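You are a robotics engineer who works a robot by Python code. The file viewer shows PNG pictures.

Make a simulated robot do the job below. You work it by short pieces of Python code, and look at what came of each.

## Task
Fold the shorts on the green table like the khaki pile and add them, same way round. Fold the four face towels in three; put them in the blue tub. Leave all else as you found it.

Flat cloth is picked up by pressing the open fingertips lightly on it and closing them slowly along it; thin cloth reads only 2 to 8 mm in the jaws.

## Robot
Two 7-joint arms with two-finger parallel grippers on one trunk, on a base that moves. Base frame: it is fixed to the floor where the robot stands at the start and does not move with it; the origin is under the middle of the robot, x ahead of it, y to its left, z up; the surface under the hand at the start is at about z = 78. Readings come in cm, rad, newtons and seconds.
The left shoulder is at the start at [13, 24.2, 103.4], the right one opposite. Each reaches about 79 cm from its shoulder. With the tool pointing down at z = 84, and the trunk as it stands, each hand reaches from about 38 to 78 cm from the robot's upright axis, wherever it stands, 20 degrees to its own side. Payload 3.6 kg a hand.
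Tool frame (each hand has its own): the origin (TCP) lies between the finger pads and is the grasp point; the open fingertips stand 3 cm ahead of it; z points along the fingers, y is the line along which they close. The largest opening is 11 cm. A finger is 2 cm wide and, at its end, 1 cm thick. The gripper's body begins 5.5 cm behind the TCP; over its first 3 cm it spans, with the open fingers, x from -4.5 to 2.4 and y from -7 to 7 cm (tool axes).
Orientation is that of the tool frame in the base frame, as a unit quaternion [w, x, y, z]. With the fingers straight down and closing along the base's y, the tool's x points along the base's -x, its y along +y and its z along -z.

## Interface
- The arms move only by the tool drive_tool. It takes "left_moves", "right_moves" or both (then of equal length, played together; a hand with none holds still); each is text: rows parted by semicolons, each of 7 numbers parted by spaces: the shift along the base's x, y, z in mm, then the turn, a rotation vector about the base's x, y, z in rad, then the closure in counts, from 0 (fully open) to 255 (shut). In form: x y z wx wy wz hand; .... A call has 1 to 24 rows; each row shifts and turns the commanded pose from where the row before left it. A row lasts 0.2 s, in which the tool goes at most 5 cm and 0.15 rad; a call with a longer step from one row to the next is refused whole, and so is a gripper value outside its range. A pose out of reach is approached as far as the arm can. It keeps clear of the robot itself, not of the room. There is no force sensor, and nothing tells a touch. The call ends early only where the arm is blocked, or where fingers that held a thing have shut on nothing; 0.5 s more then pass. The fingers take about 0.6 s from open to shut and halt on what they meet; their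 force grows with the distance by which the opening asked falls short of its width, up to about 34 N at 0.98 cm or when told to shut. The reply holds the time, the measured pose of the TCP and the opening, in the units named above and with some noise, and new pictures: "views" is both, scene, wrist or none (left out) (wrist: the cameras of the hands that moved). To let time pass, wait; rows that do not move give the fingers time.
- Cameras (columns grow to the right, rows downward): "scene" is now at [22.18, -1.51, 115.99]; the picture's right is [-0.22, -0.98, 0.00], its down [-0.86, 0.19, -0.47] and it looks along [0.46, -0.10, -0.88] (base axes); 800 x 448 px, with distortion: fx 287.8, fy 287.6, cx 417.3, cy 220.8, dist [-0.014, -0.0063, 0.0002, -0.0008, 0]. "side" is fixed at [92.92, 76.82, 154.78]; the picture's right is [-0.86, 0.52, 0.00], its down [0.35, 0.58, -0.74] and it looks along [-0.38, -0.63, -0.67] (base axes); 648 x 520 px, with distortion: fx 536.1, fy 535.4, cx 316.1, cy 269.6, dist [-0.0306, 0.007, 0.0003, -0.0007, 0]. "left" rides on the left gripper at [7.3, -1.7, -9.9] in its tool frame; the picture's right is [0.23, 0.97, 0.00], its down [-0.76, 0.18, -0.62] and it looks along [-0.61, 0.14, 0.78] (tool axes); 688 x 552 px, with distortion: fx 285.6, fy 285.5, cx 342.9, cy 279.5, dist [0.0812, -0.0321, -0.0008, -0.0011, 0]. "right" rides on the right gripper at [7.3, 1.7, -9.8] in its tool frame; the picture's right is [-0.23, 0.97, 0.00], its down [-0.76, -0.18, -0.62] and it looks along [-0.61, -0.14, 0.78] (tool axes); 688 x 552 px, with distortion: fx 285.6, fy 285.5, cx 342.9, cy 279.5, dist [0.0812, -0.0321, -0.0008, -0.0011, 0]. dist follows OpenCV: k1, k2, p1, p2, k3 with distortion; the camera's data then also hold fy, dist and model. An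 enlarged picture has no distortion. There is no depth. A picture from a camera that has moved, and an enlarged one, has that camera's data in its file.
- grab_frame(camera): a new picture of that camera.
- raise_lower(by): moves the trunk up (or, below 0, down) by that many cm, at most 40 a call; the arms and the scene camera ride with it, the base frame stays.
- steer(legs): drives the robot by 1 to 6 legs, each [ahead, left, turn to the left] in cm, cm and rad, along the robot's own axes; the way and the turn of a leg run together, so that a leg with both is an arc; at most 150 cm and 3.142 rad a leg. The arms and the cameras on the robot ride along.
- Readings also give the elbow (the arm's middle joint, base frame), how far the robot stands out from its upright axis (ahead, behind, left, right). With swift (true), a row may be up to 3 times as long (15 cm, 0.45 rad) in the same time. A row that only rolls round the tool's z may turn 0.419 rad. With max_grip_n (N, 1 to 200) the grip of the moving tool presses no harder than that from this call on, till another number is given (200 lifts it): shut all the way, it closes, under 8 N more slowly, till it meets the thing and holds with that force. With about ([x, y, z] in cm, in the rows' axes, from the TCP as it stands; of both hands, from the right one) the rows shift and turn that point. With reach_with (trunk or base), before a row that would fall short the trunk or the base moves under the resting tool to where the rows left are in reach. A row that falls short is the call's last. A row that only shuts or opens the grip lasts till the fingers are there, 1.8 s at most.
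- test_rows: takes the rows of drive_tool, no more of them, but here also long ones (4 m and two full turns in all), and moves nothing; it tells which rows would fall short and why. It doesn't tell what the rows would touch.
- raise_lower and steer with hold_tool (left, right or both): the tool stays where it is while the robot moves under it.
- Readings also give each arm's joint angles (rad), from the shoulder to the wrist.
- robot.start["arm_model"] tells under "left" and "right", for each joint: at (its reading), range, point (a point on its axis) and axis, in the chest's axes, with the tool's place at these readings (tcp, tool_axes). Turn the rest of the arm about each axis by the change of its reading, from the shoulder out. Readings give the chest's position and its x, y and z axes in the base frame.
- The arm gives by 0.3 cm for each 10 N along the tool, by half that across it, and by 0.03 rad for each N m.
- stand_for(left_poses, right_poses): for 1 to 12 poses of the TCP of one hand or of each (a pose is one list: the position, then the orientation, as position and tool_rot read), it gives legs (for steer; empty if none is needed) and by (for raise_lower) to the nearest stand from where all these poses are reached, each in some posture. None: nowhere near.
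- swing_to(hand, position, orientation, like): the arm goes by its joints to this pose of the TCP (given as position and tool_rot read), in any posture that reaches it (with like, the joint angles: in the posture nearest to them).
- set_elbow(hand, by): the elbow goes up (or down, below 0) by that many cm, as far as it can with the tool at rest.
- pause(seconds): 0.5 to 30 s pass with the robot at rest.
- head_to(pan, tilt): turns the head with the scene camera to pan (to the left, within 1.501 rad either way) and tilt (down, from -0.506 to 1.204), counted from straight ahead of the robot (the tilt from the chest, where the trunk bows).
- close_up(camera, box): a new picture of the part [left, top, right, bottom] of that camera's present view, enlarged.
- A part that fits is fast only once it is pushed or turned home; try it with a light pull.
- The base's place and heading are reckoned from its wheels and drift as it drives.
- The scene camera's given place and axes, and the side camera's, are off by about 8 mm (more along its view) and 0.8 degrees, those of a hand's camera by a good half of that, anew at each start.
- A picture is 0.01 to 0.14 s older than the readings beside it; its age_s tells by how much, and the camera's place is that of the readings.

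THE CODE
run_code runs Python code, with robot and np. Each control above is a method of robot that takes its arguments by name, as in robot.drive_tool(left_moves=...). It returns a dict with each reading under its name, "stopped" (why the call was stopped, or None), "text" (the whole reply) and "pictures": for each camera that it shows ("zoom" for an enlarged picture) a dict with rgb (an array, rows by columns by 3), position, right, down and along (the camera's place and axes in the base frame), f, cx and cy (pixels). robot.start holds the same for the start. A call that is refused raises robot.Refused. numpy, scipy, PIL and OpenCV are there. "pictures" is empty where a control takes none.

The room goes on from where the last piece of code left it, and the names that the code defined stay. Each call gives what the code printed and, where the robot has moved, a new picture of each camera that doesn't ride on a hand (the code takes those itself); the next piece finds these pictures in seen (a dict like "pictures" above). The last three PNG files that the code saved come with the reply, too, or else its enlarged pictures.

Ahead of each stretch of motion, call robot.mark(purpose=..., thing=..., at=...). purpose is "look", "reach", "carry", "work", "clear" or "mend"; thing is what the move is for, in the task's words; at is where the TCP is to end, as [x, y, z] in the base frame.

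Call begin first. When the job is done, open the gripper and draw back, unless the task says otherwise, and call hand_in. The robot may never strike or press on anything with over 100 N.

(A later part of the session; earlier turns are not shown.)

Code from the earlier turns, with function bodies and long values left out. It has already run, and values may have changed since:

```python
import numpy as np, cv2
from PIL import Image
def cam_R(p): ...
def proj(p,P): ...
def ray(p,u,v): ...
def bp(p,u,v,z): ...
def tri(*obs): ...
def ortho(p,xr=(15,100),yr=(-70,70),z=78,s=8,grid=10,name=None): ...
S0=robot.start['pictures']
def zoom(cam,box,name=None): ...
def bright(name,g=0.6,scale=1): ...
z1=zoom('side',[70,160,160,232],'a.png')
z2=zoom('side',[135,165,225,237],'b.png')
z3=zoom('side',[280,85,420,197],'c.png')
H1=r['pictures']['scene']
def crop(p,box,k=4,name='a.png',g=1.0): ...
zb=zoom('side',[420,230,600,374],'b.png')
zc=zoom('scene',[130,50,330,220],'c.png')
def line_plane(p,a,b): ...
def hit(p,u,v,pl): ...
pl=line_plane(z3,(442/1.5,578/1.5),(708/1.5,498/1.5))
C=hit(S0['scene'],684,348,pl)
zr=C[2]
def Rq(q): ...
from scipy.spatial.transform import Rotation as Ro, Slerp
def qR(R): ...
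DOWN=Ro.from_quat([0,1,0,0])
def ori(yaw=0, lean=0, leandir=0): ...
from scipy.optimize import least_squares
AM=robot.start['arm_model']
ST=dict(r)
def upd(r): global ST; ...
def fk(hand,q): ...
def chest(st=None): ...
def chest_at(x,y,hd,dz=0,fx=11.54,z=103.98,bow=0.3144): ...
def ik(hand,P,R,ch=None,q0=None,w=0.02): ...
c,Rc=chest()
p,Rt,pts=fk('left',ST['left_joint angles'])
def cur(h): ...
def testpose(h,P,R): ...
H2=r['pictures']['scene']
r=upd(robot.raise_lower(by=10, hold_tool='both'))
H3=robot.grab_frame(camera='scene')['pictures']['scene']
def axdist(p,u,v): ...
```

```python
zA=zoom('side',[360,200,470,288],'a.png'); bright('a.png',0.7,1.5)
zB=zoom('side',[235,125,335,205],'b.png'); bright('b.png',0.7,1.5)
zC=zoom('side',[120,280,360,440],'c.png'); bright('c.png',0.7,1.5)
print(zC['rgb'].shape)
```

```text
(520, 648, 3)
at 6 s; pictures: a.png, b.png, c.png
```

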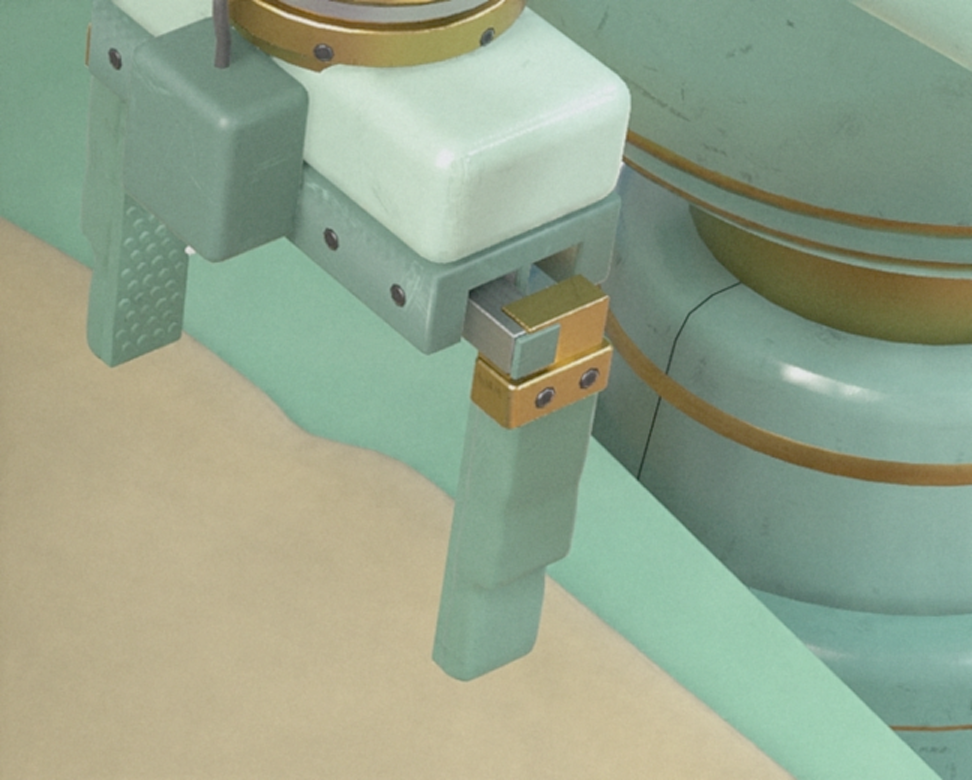

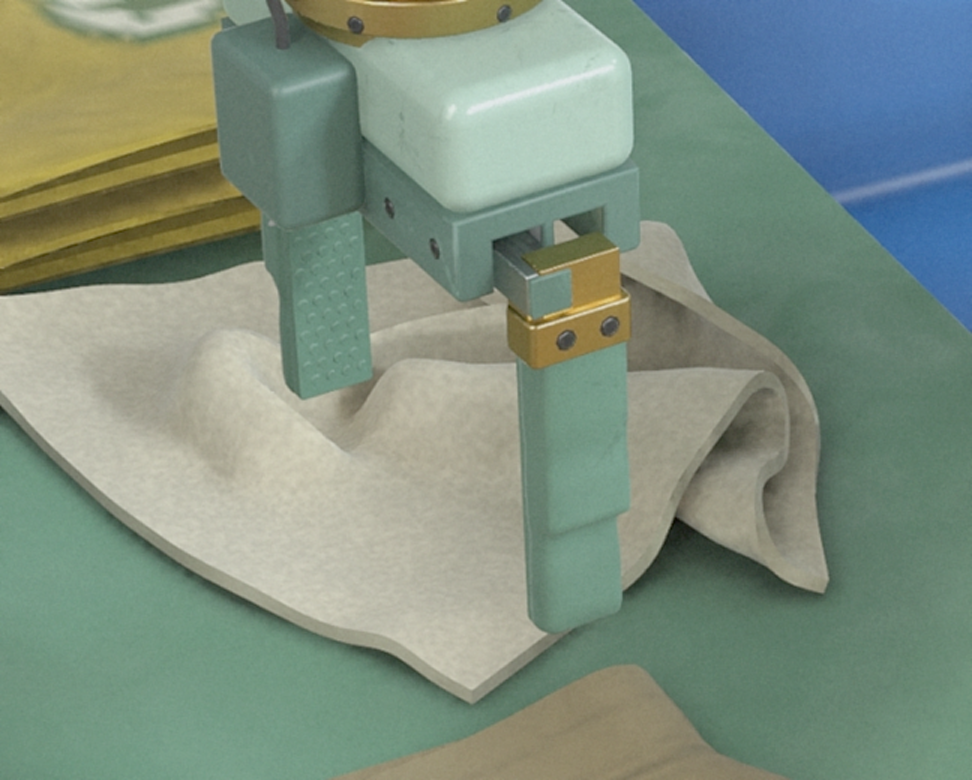

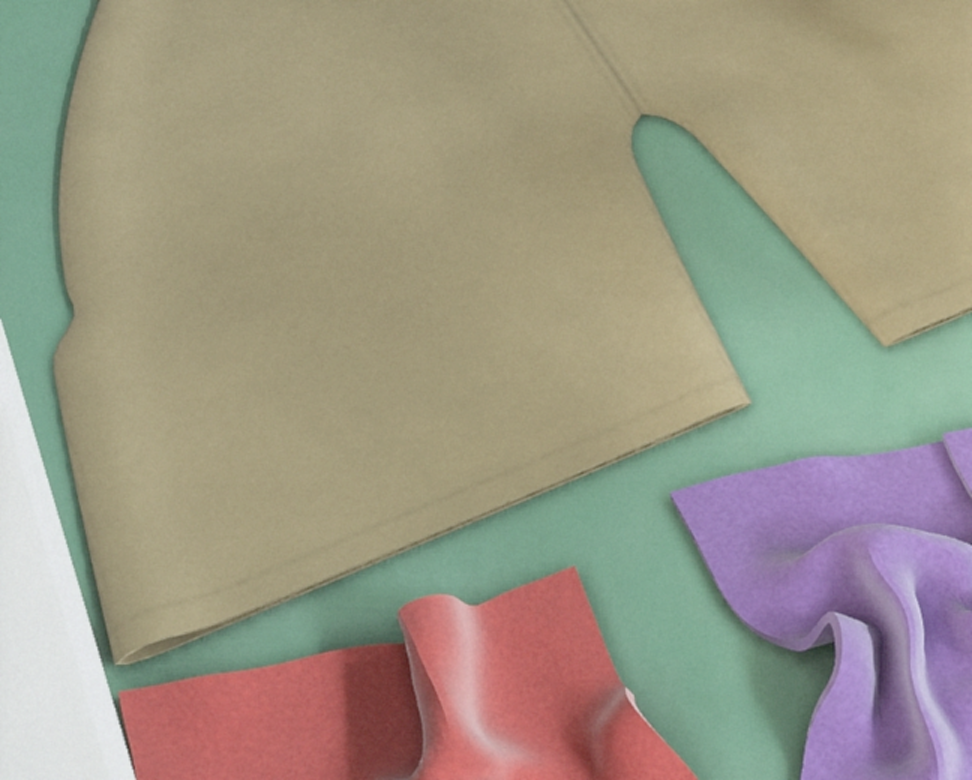

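```python
CORR={k:np.zeros(6) for k in ('scene','side','left','right')}
def cc(p,kind,c=None):
    c=CORR[kind] if c is None else c
    R=cam_R(p); q=dict(p); R2=Ro.from_rotvec(c[3:]).as_matrix()@R
    q['position']=p['position']+R.T@c[:3]; q['right'],q['down'],q['along']=R2; return q
def tip(h,x,y,z=3,st=None):
    st=st or ST; return np.array(st[h+'_position'])+Rq(st[h+'_tool_rot']).apply([x,y,z])
sc,sd='scene','side'; S0s=S0['scene']; S0d=S0['side']
k=1/1.5
OBS={ # name: (dz above table or None, [(pic,kind,u,v,sig)])
'A':(0.4,[(S0s,sc,168,386,1),(H2,sc,206,321,1),(H3,sc,259,296,1),(zb,sd,216*k,363*k,3)]),
'B':(0.4,[(S0s,sc,538,232,1),(H1,sc,308,258,1),(H2,sc,583,251,1),(H3,sc,545,244,1),(zB,sd,637*k,665*k,8),(S0['right'],'right',252,83,1)]),
'C':(0.3,[(S0s,sc,330,156,1),(H2,sc,385,136,1),(H3,sc,392,153,1),(zC,sd,642*k,114*k,2),(S0['right'],'right',605,263,1),(S0['left'],'left',190,301,1.5)]),
'D':(0.3,[(S0s,sc,220,154,1),(H2,sc,284,119,1),(H3,sc,309,138,1),(zC,sd,750*k,402*k,2)]),
'E':(0.4,[(S0s,sc,240,59,1),(H2,sc,315,28,1),(H3,sc,331,58,1),(zC,sd,116*k,662*k,2)]),
'F':(0,[(H2,sc,24,326,1),(H3,sc,111,304,1),(S0d,sd,567,388,1)]),
'G':(0,[(S0s,sc,648,17,1),(H1,sc,222,55,1),(H2,sc,748,42,1),(S0d,sd,54,162,1)]),
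'I':(0.35,[(S0s,sc,537,207,1),(H1,sc,290,245,1),(H2,sc,586,227,1),(H3,sc,551,223,1),(S0['right'],'right',255,153,1),(zB,sd,472*k,690*k,4)]),
'L':(0.3,[(S0['left'],'left',367,313,1),(zC,sd,888*k,345*k,2)]),
'M':(0.35,[(S0s,sc,236,60,1),(H2,sc,311,27,1),(H3,sc,328,57,1),(zC,sd,120*k,692*k,2)]),
}
FIX=[(tip('left',-1,-5.5),zA,sd,112*k,367*k,8),(tip('left',1,-5.5),zA,sd,182*k,339*k,8),(tip('left',-1,5.5),zA,sd,432*k,658*k,8),
     (tip('right',-1,-5.5),zB,sd,302*k,399*k,10),(tip('right',1,-5.5),zB,sd,372*k,378*k,10)]
def BA():
    names=list(OBS); kinds=list(CORR)
    x0=np.r_[np.zeros(24),77.5,np.concatenate([tri(*[(o[0],o[2],o[3]) for o in OBS[n][1]])[0] for n in names])]
    def f(x):
        C={kk:x[6*i:6*i+6] for i,kk in enumerate(kinds)}; res=[]
        for kk in kinds:
            s=1 if kk in(sc,sd) else 0.55
            res+=list(C[kk]/(s*np.array([.6,.6,1.0,.011,.011,.011])))
        for j,n in enumerate(names):
            P=x[25+3*j:28+3*j]; dz,ob=OBS[n]
            if dz is not None: res.append((P[2]-x[24]-dz)/0.15)
            for p,kk,u,v,s in ob: res+=list((proj(cc(p,kk,C[kk]),P[None])[0]-[u,v])/s)
        for P,p,kk,u,v,s in FIX: res+=list((proj(cc(p,kk,C[kk]),P[None])[0]-[u,v])/s)
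        return np.array(res)
    s=least_squares(f,x0,loss='soft_l1'); x=s.x
    for i,kk in enumerate(kinds): CORR[kk]=x[6*i:6*i+6]; print(kk,np.round(x[6*i:6*i+3],2),np.round(np.degrees(x[6*i+3:6*i+6]),2))
    print('table z',x[24],'rms',np.sqrt(np.mean(s.fun**2)),'max',np.abs(s.fun).max())
    PT={n:x[25+3*j:28+3*j] for j,n in enumerate(names)}
    for n in PT: print(n,np.round(PT[n],2))
    return x[24],PT
ZT,PT=BA()
ortho(cc(H3,sc),z=ZT+.3,yr=(-80,60),name='a.png'); ortho(cc(S0d,sd),z=ZT+.3,yr=(-80,60),name='b.png');
```

```text
scene [ 0.31 -0.22  0.75] [-0.5   0.92 -0.76]
side [ 0.17  0.44 -0.02] [-0.5  -0.26 -0.35]
left [-0.28  0.07  0.74] [ 0.04  0.09 -0.21]
right [-0.05 -0.36 -0.84] [-0.16 -0.19  0.31]
table z 77.93753435568246 rms 0.7146892438593909 max 2.151875293885297
A [28.13 26.93 78.4 ]
B [ 36.82 -22.07  78.51]
C [58.58  5.88 78.17]
D [63.26 24.62 78.18]
E [91.36 23.16 78.55]
F [27.12 52.92 77.84]
G [ 86.51 -74.47  77.73]
I [ 40.87 -23.79  78.28]
L [56.1  25.34 78.18]
M [91.69 24.25 78.39]
at 6 s; pictures: a.png, b.png
```

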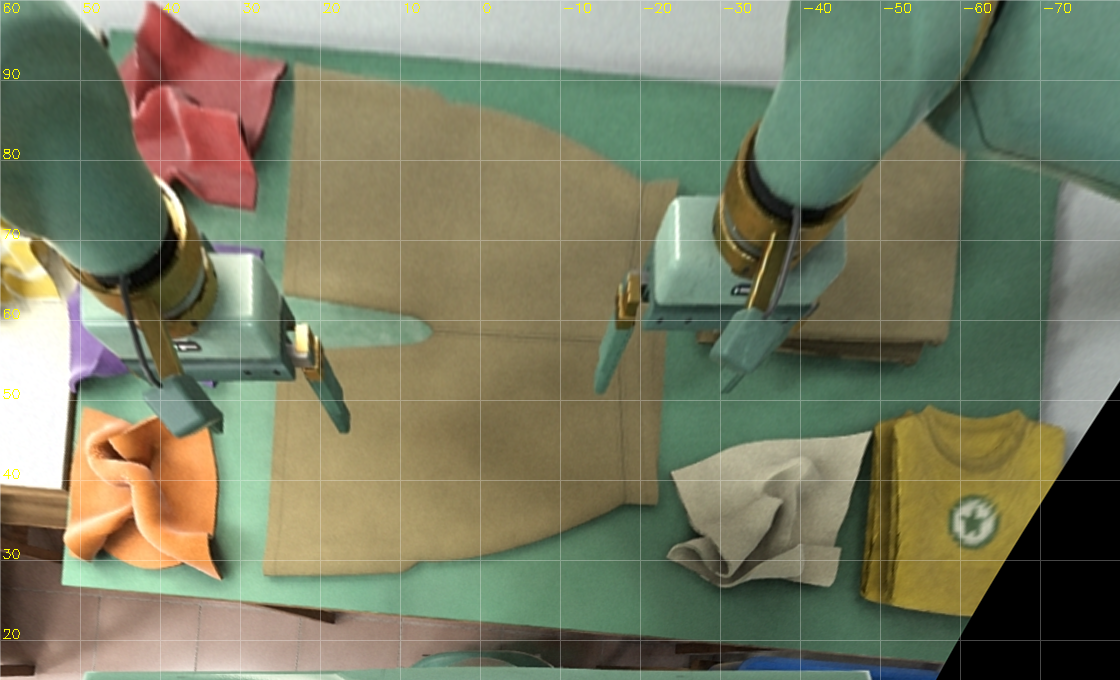

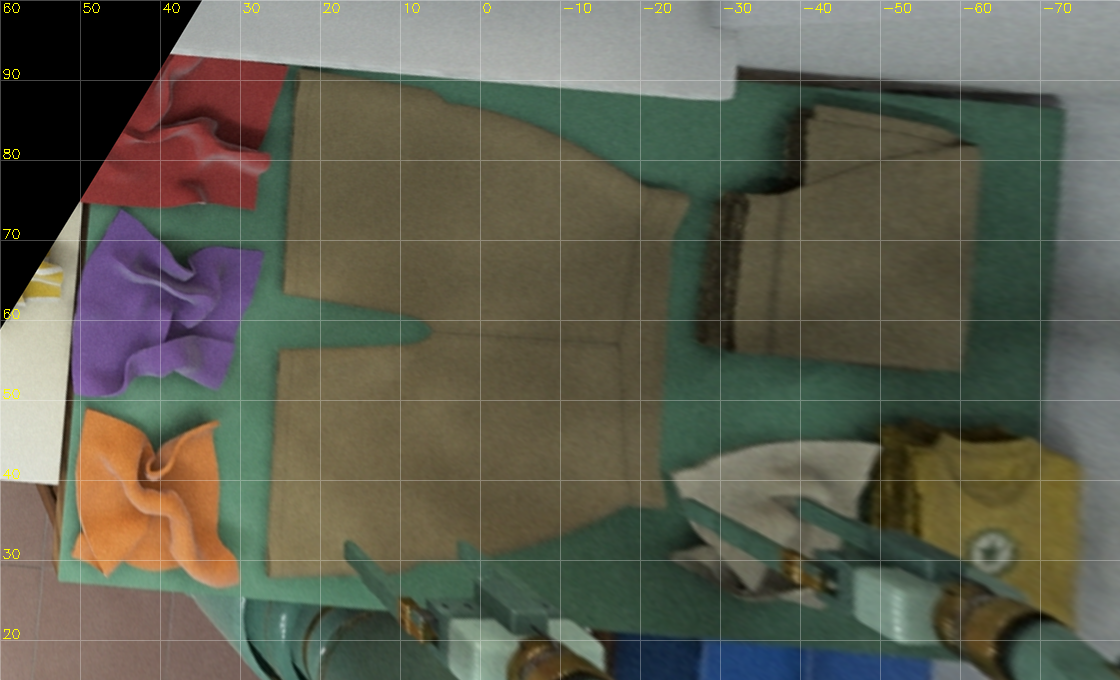

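```python
zD=zoom('side',[340,40,620,330],'a.png'); bright('a.png',0.75,1.6)
SD=cc(seen['side'],sd) if 'side' in seen else cc(S0d,sd)
SD=cc(S0d,sd)
for uv in [(397,60),(397,120),(550,170),(520,205),(494,228),(494,250),(502,270),(507,290)]: print(uv,np.round(axdist(SD,*uv),1))
zE=zoom('scene',[300,300,760,400],'b.png'); bright('b.png',0.6,1.4)
def chest_t(x,y,hd,t):
    bow=0.3144-0.012*t; return chest_at(x,y,hd,0,fx=0.33+36.25*np.sin(max(bow,0)),z=103.98+t,bow=max(bow,0))
def best(hand,P,R,ch,n=6,seed=0):
    rng=np.random.default_rng(seed); rg=np.array(AM[hand]['range']); b=None
    for i in range(n):
        q0=np.array(ST[hand+'_joint angles']) if i==0 else rng.uniform(rg[:,0],rg[:,1])
        q,e=ik(hand,P,R,ch,q0,w=0.002)
        if b is None or e<b[1]: b=(q,e)
        if e<0.05: break
    return b
for bx,t in [(-0.3,0),(6,0),(6,10),(8,10),(6,5)]:
    print(bx,t,[(a,round(best('left',[85.5,21,82],ori(90,a),chest_t(bx,0.3,0,t),1)[1],1)) for a in (20,30,35,40,45,50)],[(a,round(best('right',[72,-22,82],ori(90,a),chest_t(bx,0.3,0,t),1)[1],1)) for a in (0,10,20)])
for y in (90,86): print(testpose('left',[30.5,24.5,80.9],ori(y)))
```

```text
(397, 60) [-21.9 111. ]
(397, 120) [-20.6  96.8]
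(550, 170) [16.3 89.8]
(520, 205) [12.2 78.4]
(494, 228) [ 7.7 69.6]
(494, 250) [ 9.2 62.7]
(502, 270) [12.6 57. ]
(507, 290) [15.5 50.8]
-0.3 0 [(20, np.float64(4.5)), (30, np.float64(2.3)), (35, np.float64(1.3)), (40, np.float64(0.3)), (45, np.float64(0.0)), (50, np.float64(0.0))] [(0, np.float64(14.8)), (10, np.float64(11.8)), (20, np.float64(8.8))]
6 0 [(20, np.float64(0.0)), (30, np.float64(0.0)), (35, np.float64(0.0)), (40, np.float64(0.0)), (45, np.float64(0.0)), (50, np.float64(0.0))] [(0, np.float64(13.2)), (10, np.float64(10.3)), (20, np.float64(7.5))]
6 10 [(20, np.float64(4.0)), (30, np.float64(2.0)), (35, np.float64(1.1)), (40, np.float64(0.3)), (45, np.float64(0.0)), (50, np.float64(0.0))] [(0, np.float64(12.5)), (10, np.float64(9.4)), (20, np.float64(6.4))]
8 10 [(20, np.float64(2.4)), (30, np.float64(0.4)), (35, np.float64(0.0)), (40, np.float64(0.0)), (45, np.float64(0.0)), (50, np.float64(0.0))] [(0, np.float64(11.9)), (10, np.float64(8.9)), (20, np.float64(5.9))]
6 5 [(20, np.float64(1.6)), (30, np.float64(0.0)), (35, np.float64(0.0)), (40, np.float64(0.0)), (45, np.float64(0.0)), (50, np.float64(0.0))] [(0, np.float64(12.7)), (10, np.float64(9.8)), (20, np.float64(6.9))]
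every row is in reach
every row is in reach
at 6 s; pictures: scene, side, a.png, b.png
```

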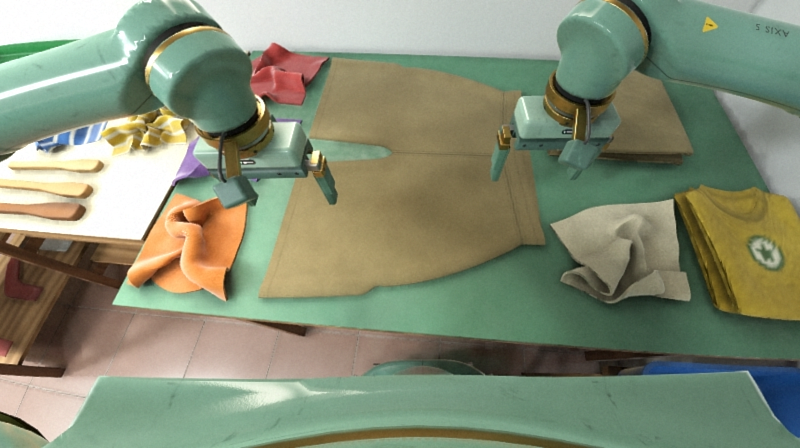

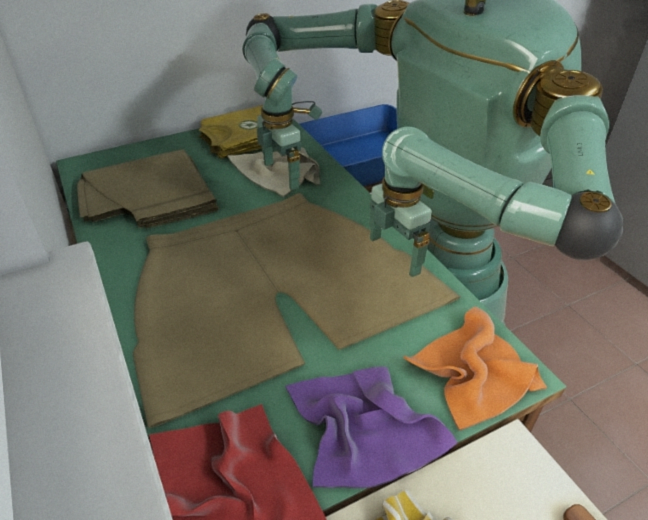

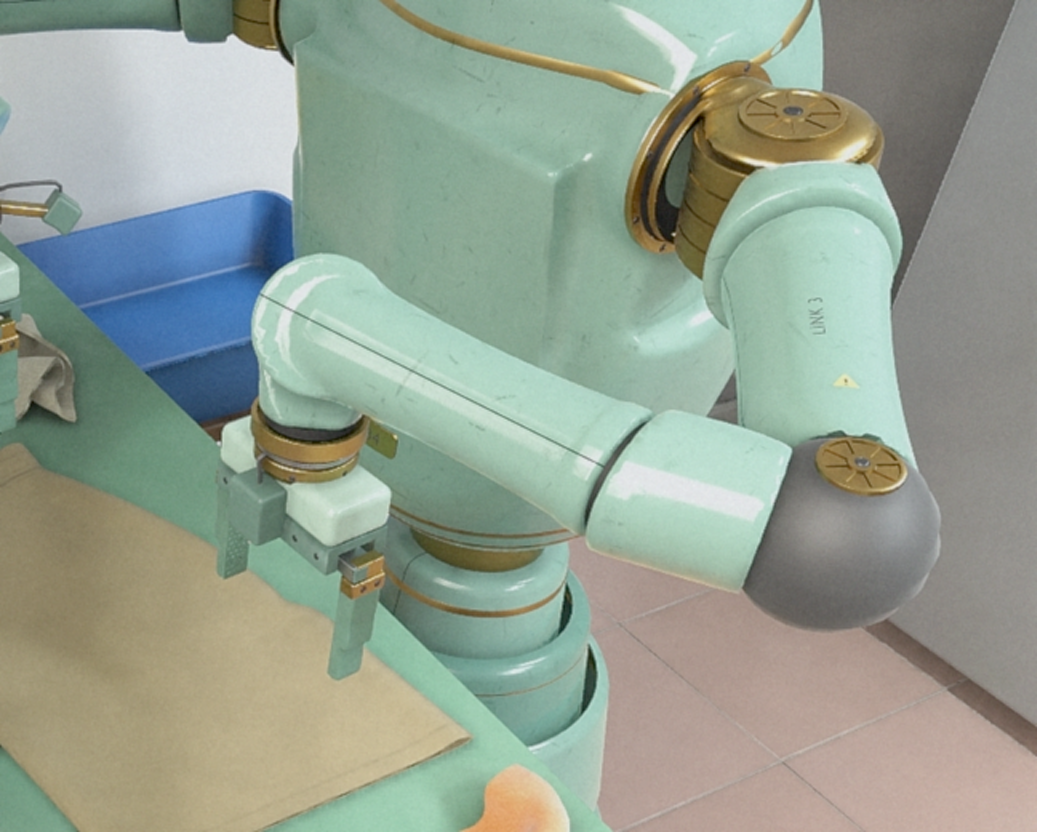

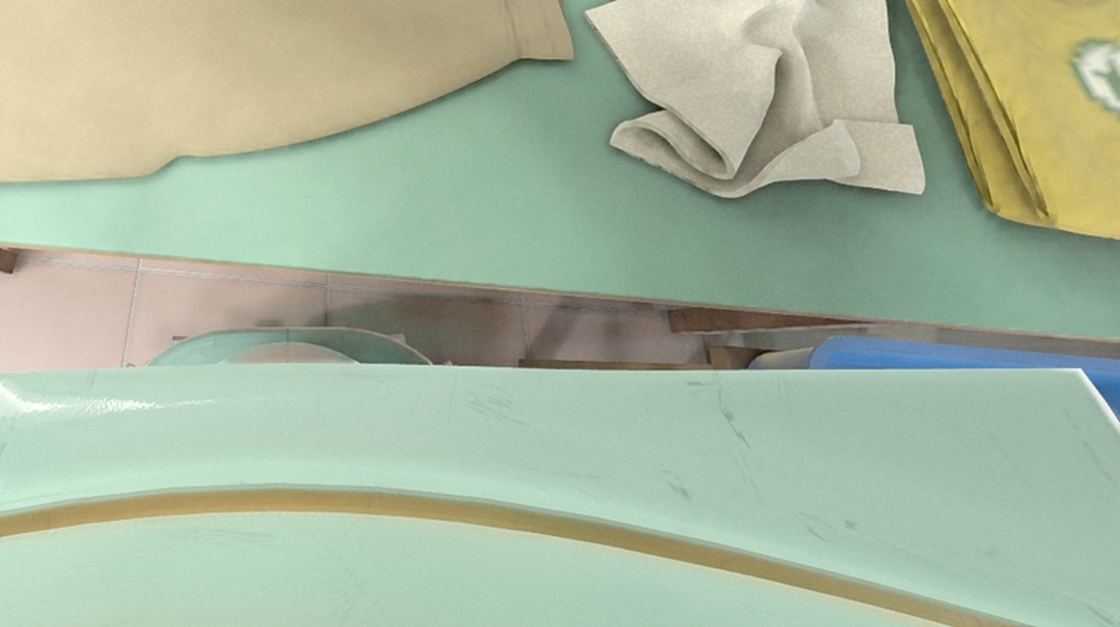

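```python
CMD={}
def sync(h=None):
    for hh in ([h] if h else ['left','right']):
        p,R=cur(hh); CMD[hh]=[p,R,CMD.get(hh,[0,0,0])[2]]
sync()
def cnt(w): return float(np.clip(255*(1-w/11.0),0,255))
def rows_from(h,seq):
    p,R,g=CMD[h]; out=[]
    for P,Rn,gn in seq:
        d=(np.array(P)-p)*10; w=(Rn*R.inv()).as_rotvec()
        out.append('%.2f %.2f %.2f %.5f %.5f %.5f %d'%(*d,*w,round(gn))); p,R=np.array(P,float),Rn
    return out
def check(seqs):
    for h,s in seqs.items():
        p,R,g=CMD[h]; mx=0;mw=0
        for P,Rn,_ in s:
            mx=max(mx,np.linalg.norm(np.array(P)-p)); mw=max(mw,(Rn*R.inv()).magnitude()); p,R=np.array(P),Rn
        assert mx<=5.0 and mw<=0.15,(h,mx,mw)
def test(seqs):
    check(seqs)
    return robot.test_rows(**{h+'_moves':';'.join(rows_from(h,s[:24])) for h,s in seqs.items()})['text']
def show(r=None):
    r=r or ST
    for h in ('left','right'):
        e=np.array(r[h+'_position'])-CMD[h][0]; a=(Rq(r[h+'_tool_rot'])*CMD[h][1].inv()).magnitude()
        print(h,r[h+'_position'],'err',np.round(e,2),round(a,3),'w',r[h+'_width'],'q',np.round(r[h+'_joint angles'],2))
    print('t',r['time'],'stopped',r['stopped'],'base',r['robot x, y, heading'],'chest',r['chest position'])
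def go(seqs,views='none',**kw):
    check(seqs); n=len(next(iter(seqs.values())))
    for i in range(0,n,24):
        part={h:s[i:i+24] for h,s in seqs.items()}
        r=upd(robot.drive_tool(**{h+'_moves':';'.join(rows_from(h,s)) for h,s in part.items()},views=views if i+24>=n else 'none',**kw))
        for h,s in part.items(): CMD[h]=[np.array(s[-1][0],float),s[-1][1],s[-1][2]]
        if r['stopped'] or 'short' in r['text']:
            print('!!',r['text']); break
    show(r); return r
def smooth(t): return t*t*(3-2*t)
def ease(t,a=0.2):
    # trapezoid speed profile
    t=np.asarray(t,float); v=1/(1-a)
    return np.where(t<a,v*t*t/(2*a),np.where(t>1-a,1-v*(1-t)**2/(2*a),v*(t-a/2)))
def path(h,wps,n,g=None,start=None,gspan=(0,1),rspan=(0,1),a=0.2,rnd=2):
    # flowing path through positions wps (last may carry R); wps: list of (P,R or None)
    p0,R0,g0=start or CMD[h]
    Ps=[np.array(p0,float)]+[np.array(w[0],float) for w in wps]
    Q=Ps
    for _ in range(rnd if len(Ps)>2 else 0):
        N=[Q[0]]
        for i in range(len(Q)-1):
            if i>0: N.append(.75*Q[i]+.25*Q[i+1])
            if i<len(Q)-2: N.append(.25*Q[i]+.75*Q[i+1])
        N.append(Q[-1]); Q=N
    Q=np.array(Q); L=np.r_[0,np.cumsum(np.linalg.norm(np.diff(Q,axis=0),axis=1)+1e-9)]; L/=L[-1]
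    L0=np.r_[0,np.cumsum(np.linalg.norm(np.diff(np.array(Ps),axis=0),axis=1)+1e-9)]; L0/=L0[-1]
    ks=[0]+[i+1 for i,w in enumerate(wps) if w[1] is not None]; Rs=[R0]+[w[1] for w in wps if w[1] is not None]
    out=[]
    for i in range(1,n+1):
        t=i/n; s=float(ease(t,a)) if a>0 else t
        P=np.array([np.interp(s,L,Q[:,j]) for j in range(3)])
        if len(Rs)==1: R=R0
        elif len(Rs)==2: R=Slerp([0,1],Ro.concatenate(Rs))(float(np.clip((t-rspan[0])/(rspan[1]-rspan[0]),0,1)))
        else:
            kk=np.array(L0[ks]); R=Slerp(kk,Ro.concatenate(Rs))(float(np.clip(s,0,kk[-1])))
        gg=g0 if g is None else g0+(g-g0)*float(np.clip((t-gspan[0])/(gspan[1]-gspan[0]),0,1))
        out.append((P,R,gg))
    return out
TH=np.radians(-3.5); U=np.array([np.cos(TH),np.sin(TH),0]); V=np.array([-np.sin(TH),np.cos(TH),0]); Z=np.array([0,0,1.])
a_edge=np.array([28.13,26.93,0])-2.0*V; b_edge=np.array([36.82,-22.07,0])+2.3*V
W0=4.5
gl=a_edge+(0.6+W0/2)*U; gr=b_edge+(0.6+W0/2)*U
print(gl,gr)
sq={'left':path('left',[(gl+84*Z,ori(86.5))],12,cnt(W0)),'right':path('right',[(gr+84*Z,ori(-93.5))],12,cnt(W0))}
print(test(sq))
robot.mark(purpose="reach", thing="shorts", at=list(gl+81*Z))
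r=go(sq,'wrist')
def overlay(p,kind,pts,name,k=1.0):
    im=np.ascontiguousarray(p['rgb']).copy(); q=cc(p,kind)
    if k!=1: im=cv2.resize(im,None,fx=k,fy=k,interpolation=cv2.INTER_CUBIC)
    for P in pts:
        u,v=proj(q,np.array(P,float)[None])[0]*k
        cv2.drawMarker(im,(int(u),int(v)),(255,0,0),0,8,1)
    Image.fromarray(im).save(name)
overlay(r['pictures']['left'],'left',[PT['A'],tip('left',1,W0/2),tip('left',1,-W0/2),tip('left',-1,W0/2),tip('left',-1,-W0/2)],'a.png',1.4)
overlay(r['pictures']['right'],'right',[PT['B'],tip('right',1,W0/2),tip('right',1,-W0/2),tip('right',-1,W0/2),tip('right',-1,-W0/2)],'b.png',1.4)
W1=r['pictures']; ST1=dict(ST)
```

```text
[30.8525871  24.75974207  0.        ] [ 39.80509582 -19.9482783    0.        ]
every row is in reach
left [30.94, 24.82, 84.08] err [0.09 0.06 0.08] 0.009 w 4.51 q [ 1.1   1.18 -1.34  2.51 -2.62  1.86 -0.91]
right [39.84, -19.96, 84.07] err [ 0.03 -0.01  0.07] 0.003 w 4.51 q [ 1.2   0.88 -1.29  2.18 -2.62  2.   -0.93]
t 8.9 stopped None base [-0.34, 0.28, 0.002] chest [6.96, 0.0, 114.01]
at 9 s; pictures: scene, side, a.png, b.png
```

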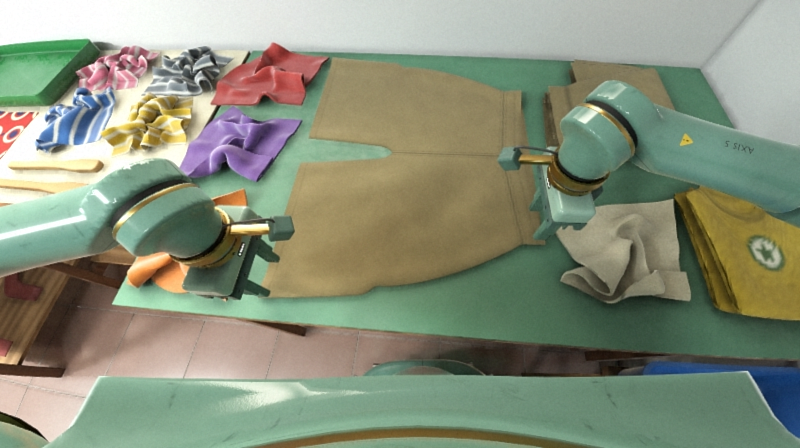

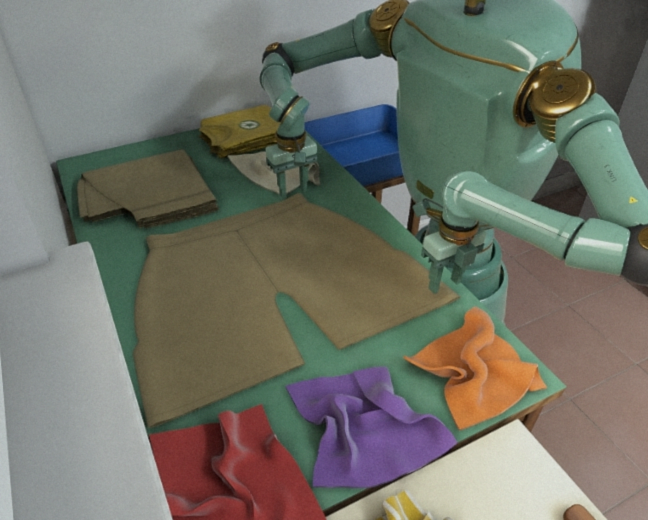

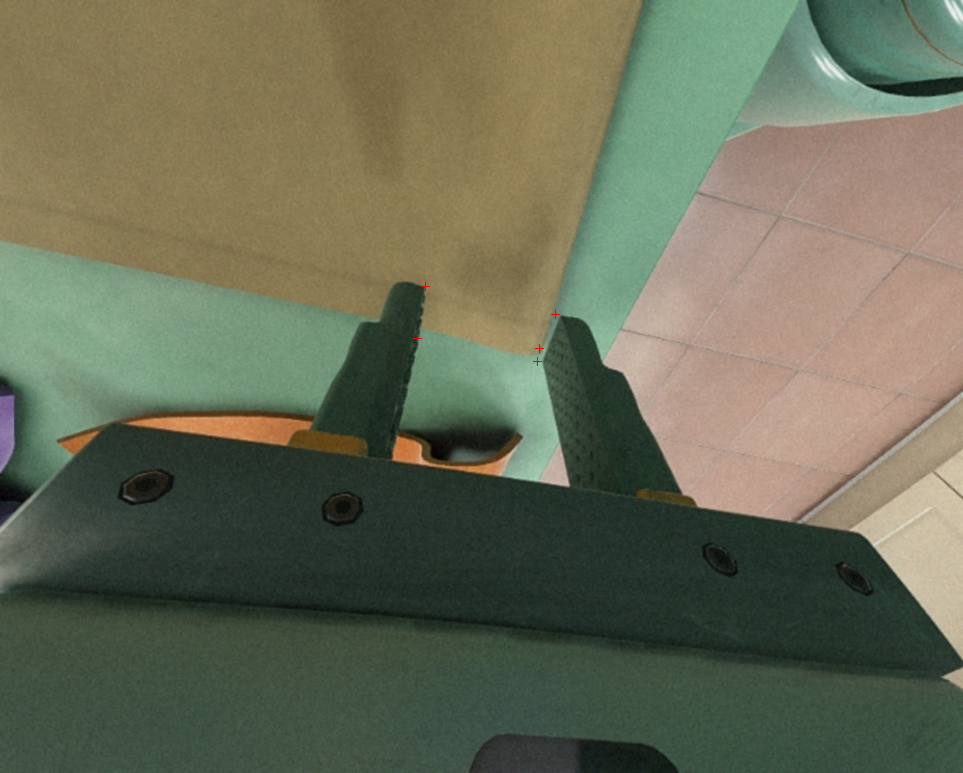

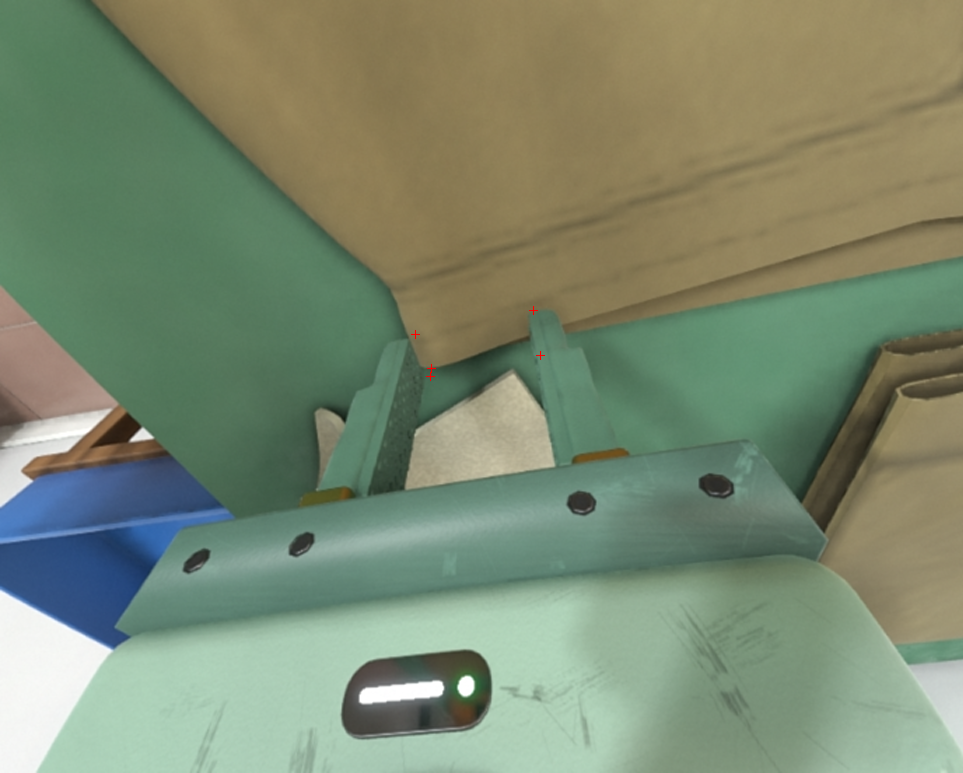

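```python
sq={'left':path('left',[(gl+80.9*Z,None)],4),'right':path('right',[(gr+80.9*Z-0.05*U,None)],4)}
r=go(sq,'wrist')
Image.fromarray(r['pictures']['left']['rgb']).save('a.png');Image.fromarray(r['pictures']['right']['rgb']).save('b.png')
def zoomP(cam,P,half,name,g=0.7,k=1.3):
    p=robot.grab_frame(camera=cam)['pictures'][cam]; u,v=proj(cc(p,cam),np.array(P,float)[None])[0]
    Hh,Ww=p['rgb'].shape[:2]; hh=half*Hh/Ww
    u=np.clip(u,half,Ww-half); v=np.clip(v,hh,Hh-hh)
    z=zoom(cam,[int(u-half),int(v-hh),int(u+half),int(v+hh)],name)
    if name: bright(name,g,k)
    return cc(z,cam)
zoomP('side',gl+79*Z,54,'c.png');
```

```text
left [30.82, 24.79, 81.09] err [-0.03  0.03  0.19] 0.01 w 4.51 q [ 1.03  1.16 -1.38  2.46 -2.69  1.79 -0.89]
right [39.76, -19.94, 81.47] err [0.   0.01 0.57] 0.006 w 4.48 q [ 1.14  0.87 -1.32  2.15 -2.66  1.93 -0.91]
t 10.1 stopped None base [-0.34, 0.28, 0.002] chest [6.88, 0.02, 114.04]
at 10 s; pictures: scene, side, a.png, b.png, c.png
```

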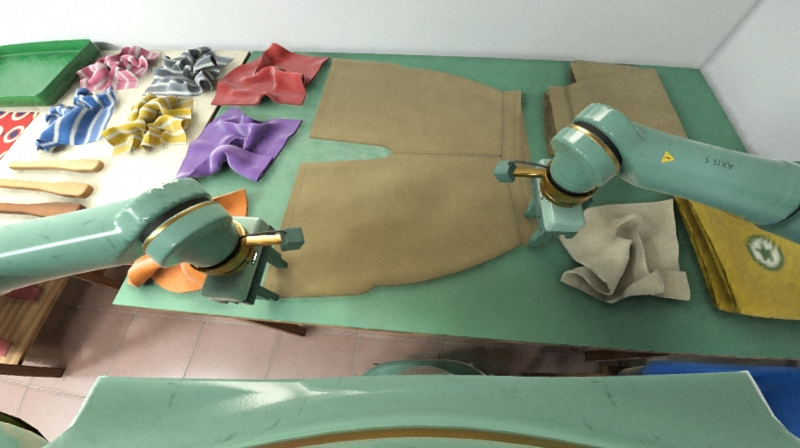

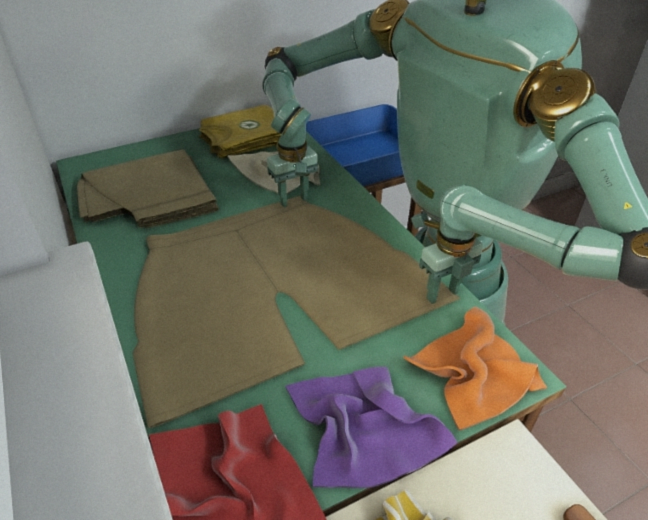

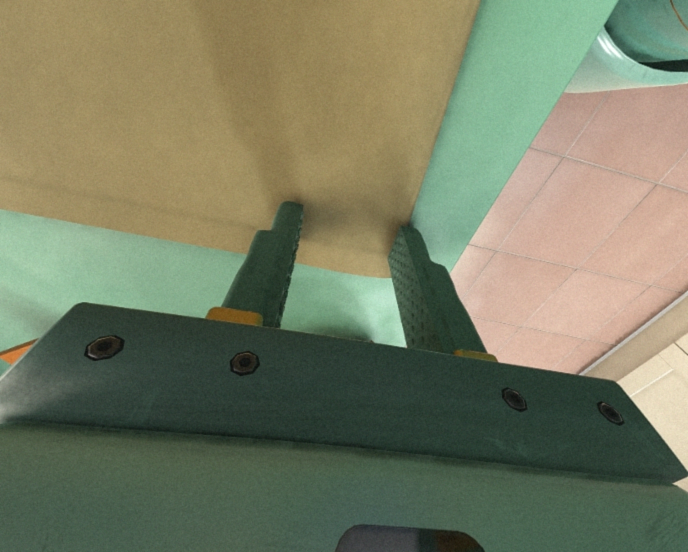

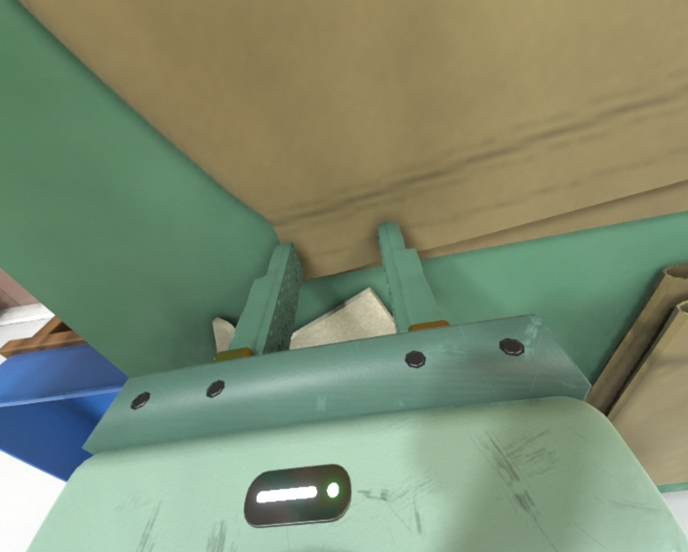

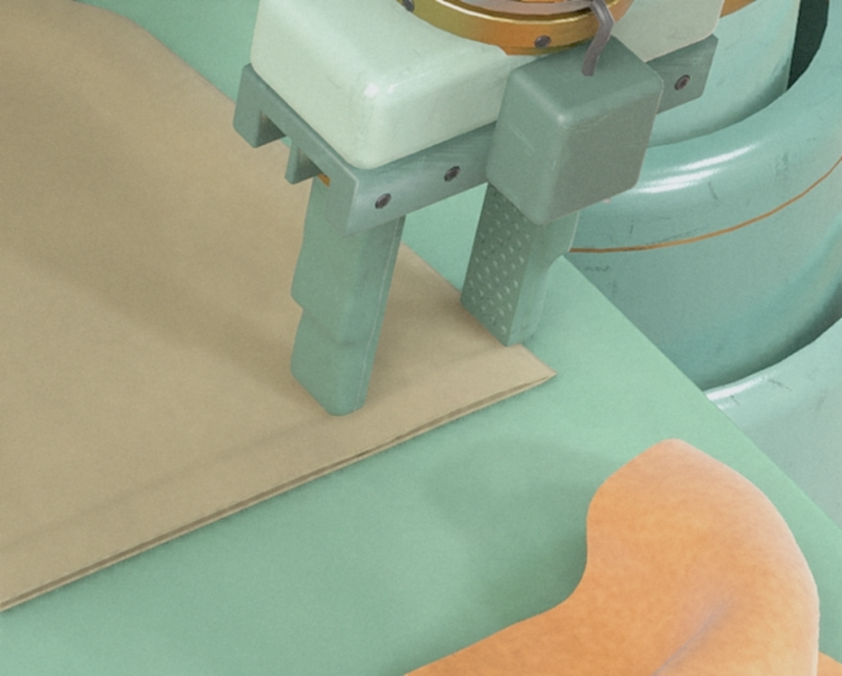

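```python
def pinch_seq(h,shift,z=None,n=6,hold=2):
    p,R,g=CMD[h]; out=[]
    for i in range(1,n+1):
        P=p+np.array(shift)*i/n
        if z is not None: P[2]=z
        out.append((P,R,g+(255-g)*i/n))
    return out+[out[-1]]*hold
robot.mark(purpose="reach", thing="shorts", at=list(gl+2*U+80.8*Z))
sq={'left':pinch_seq('left',1.9*U,80.78),'right':pinch_seq('right',1.9*U,81.17)}
r=go(sq,'wrist')
zoomP('side',gl+79*Z+2*U,54,'a.png'); zoomP('side',gr+79*Z+2*U,54,'b.png')
Image.fromarray(np.hstack([r['pictures']['left']['rgb'],r['pictures']['right']['rgb']])).save('c.png')
```

```text
left [32.61, 24.63, 81.1] err [-0.14 -0.01  0.32] 0.006 w 0.53 q [ 1.06  1.13 -1.37  2.4  -2.66  1.8  -0.93]
right [41.56, -20.01, 81.54] err [-0.09  0.05  0.37] 0.003 w 0.53 q [ 1.17  0.85 -1.31  2.08 -2.63  1.92 -0.96]
t 11.8 stopped None base [-0.34, 0.28, 0.002] chest [6.88, 0.02, 114.01]
at 12 s; pictures: scene, side, a.png, b.png, c.png
```

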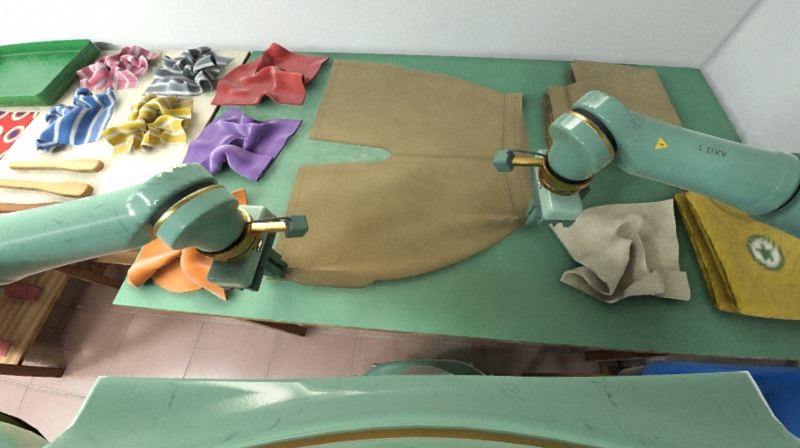

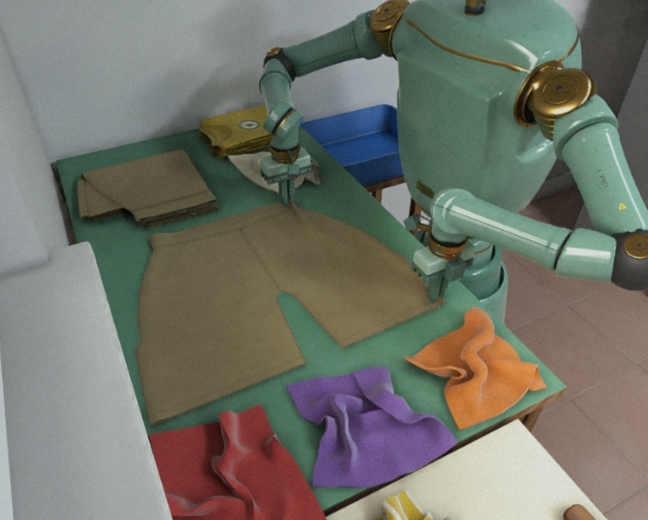

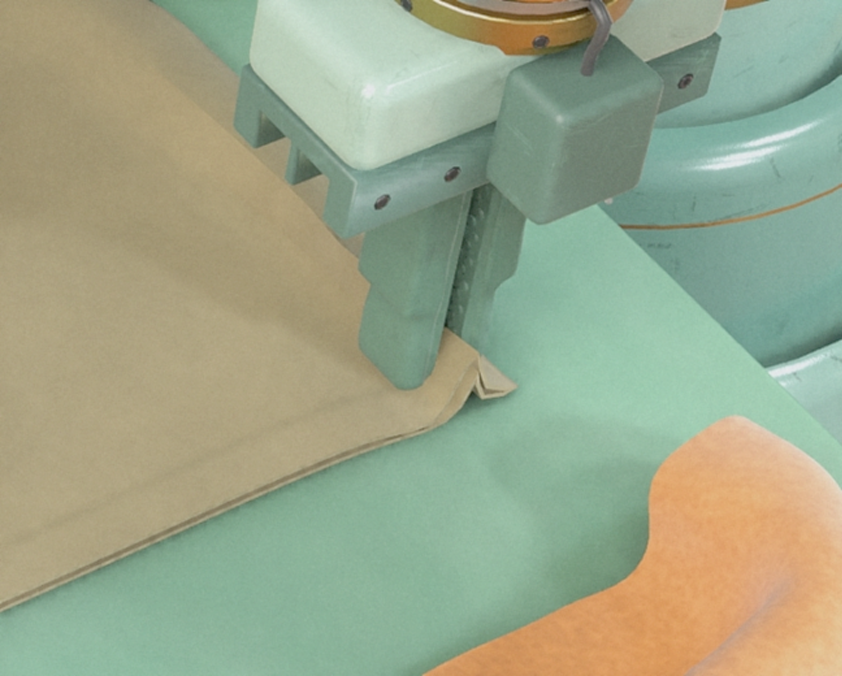

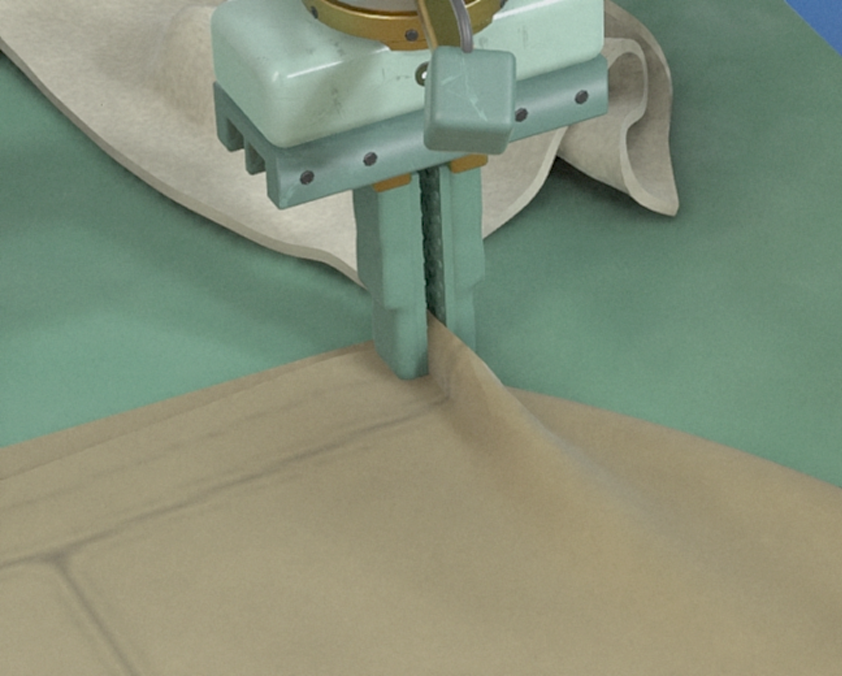

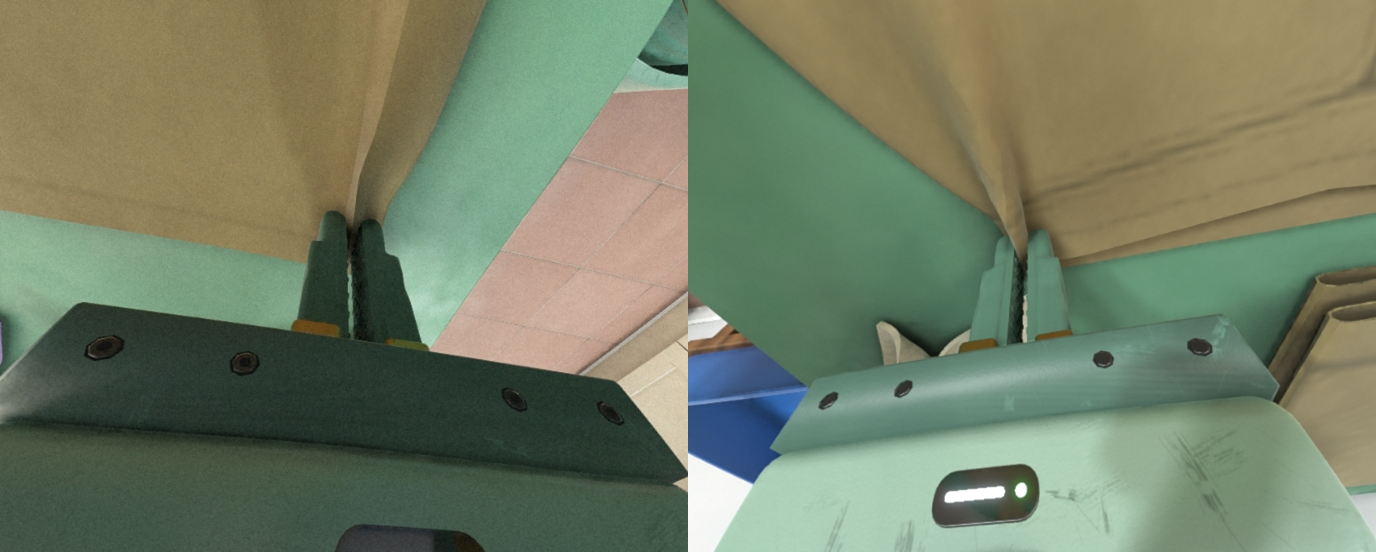

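```python
def full(cam): return cc(robot.grab_frame(camera=cam)['pictures'][cam],cam)
ortho(full('side'),z=78.3,xr=(25,100),yr=(-35,35),s=12,grid=5,name='a.png')
def tcp_of(T,R): return np.array(T,float)-R.apply([0,0,3.])
def tip_of(h): return CMD[h][0]+CMD[h][1].apply([0,0,3.])
def tpath(h,wps,n,g=None,**kw):
    seq=path(h,wps,n,g,start=(tip_of(h),CMD[h][1],CMD[h][2]),**kw)
    return [(tcp_of(P,R),R,gg) for P,R,gg in seq]
tl=tip_of('left'); tr=tip_of('right'); tl[2]=78.1; tr[2]=78.4
rl,rr=26.3,14.8
def arcpts(t0,r,angs,hf=0.92): return [t0+U*r*(1-np.cos(np.radians(a)))+Z*r*hf*np.sin(np.radians(a)) for a in angs]
pl_=[tl+U*1.0+Z*3, tl+U*7+Z*13.5, tl+U*15+Z*21, tl+U*(rl-3.7)+Z*24.0]
pr_=[tr+U*0.5+Z*1.8, tr+U*3.6+Z*7.3, tr+U*7.5+Z*11.3, tr+U*(rr-3.7)+Z*13.0]
sq={'left':tpath('left',[(p,None) for p in pl_[:-1]]+[(pl_[-1],ori(86.5,25,-3.5))],13),
    'right':tpath('right',[(p,None) for p in pr_[:-1]]+[(pr_[-1],ori(-93.5,10,-3.5))],13)}
t=test(sq); print(t)
if 'every' in t:
    robot.mark(purpose="work", thing="shorts", at=list(sq['left'][-1][0]))
    r=go(sq)
```

```text
every row is in reach
left [53.99, 23.36, 104.97] err [-0.05  0.02  0.15] 0.005 w 0.53 q [ 1.68  0.89 -1.18  1.98 -2.53  2.02 -1.29]
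right [52.14, -20.71, 94.45] err [-0.07 -0.    0.1 ] 0.008 w 0.53 q [ 1.52  0.77 -1.26  1.88 -2.56  2.07 -1.16]
t 15.6 stopped None base [-0.34, 0.28, 0.002] chest [7.01, 0.01, 113.95]
at 16 s; pictures: scene, side, a.png
```

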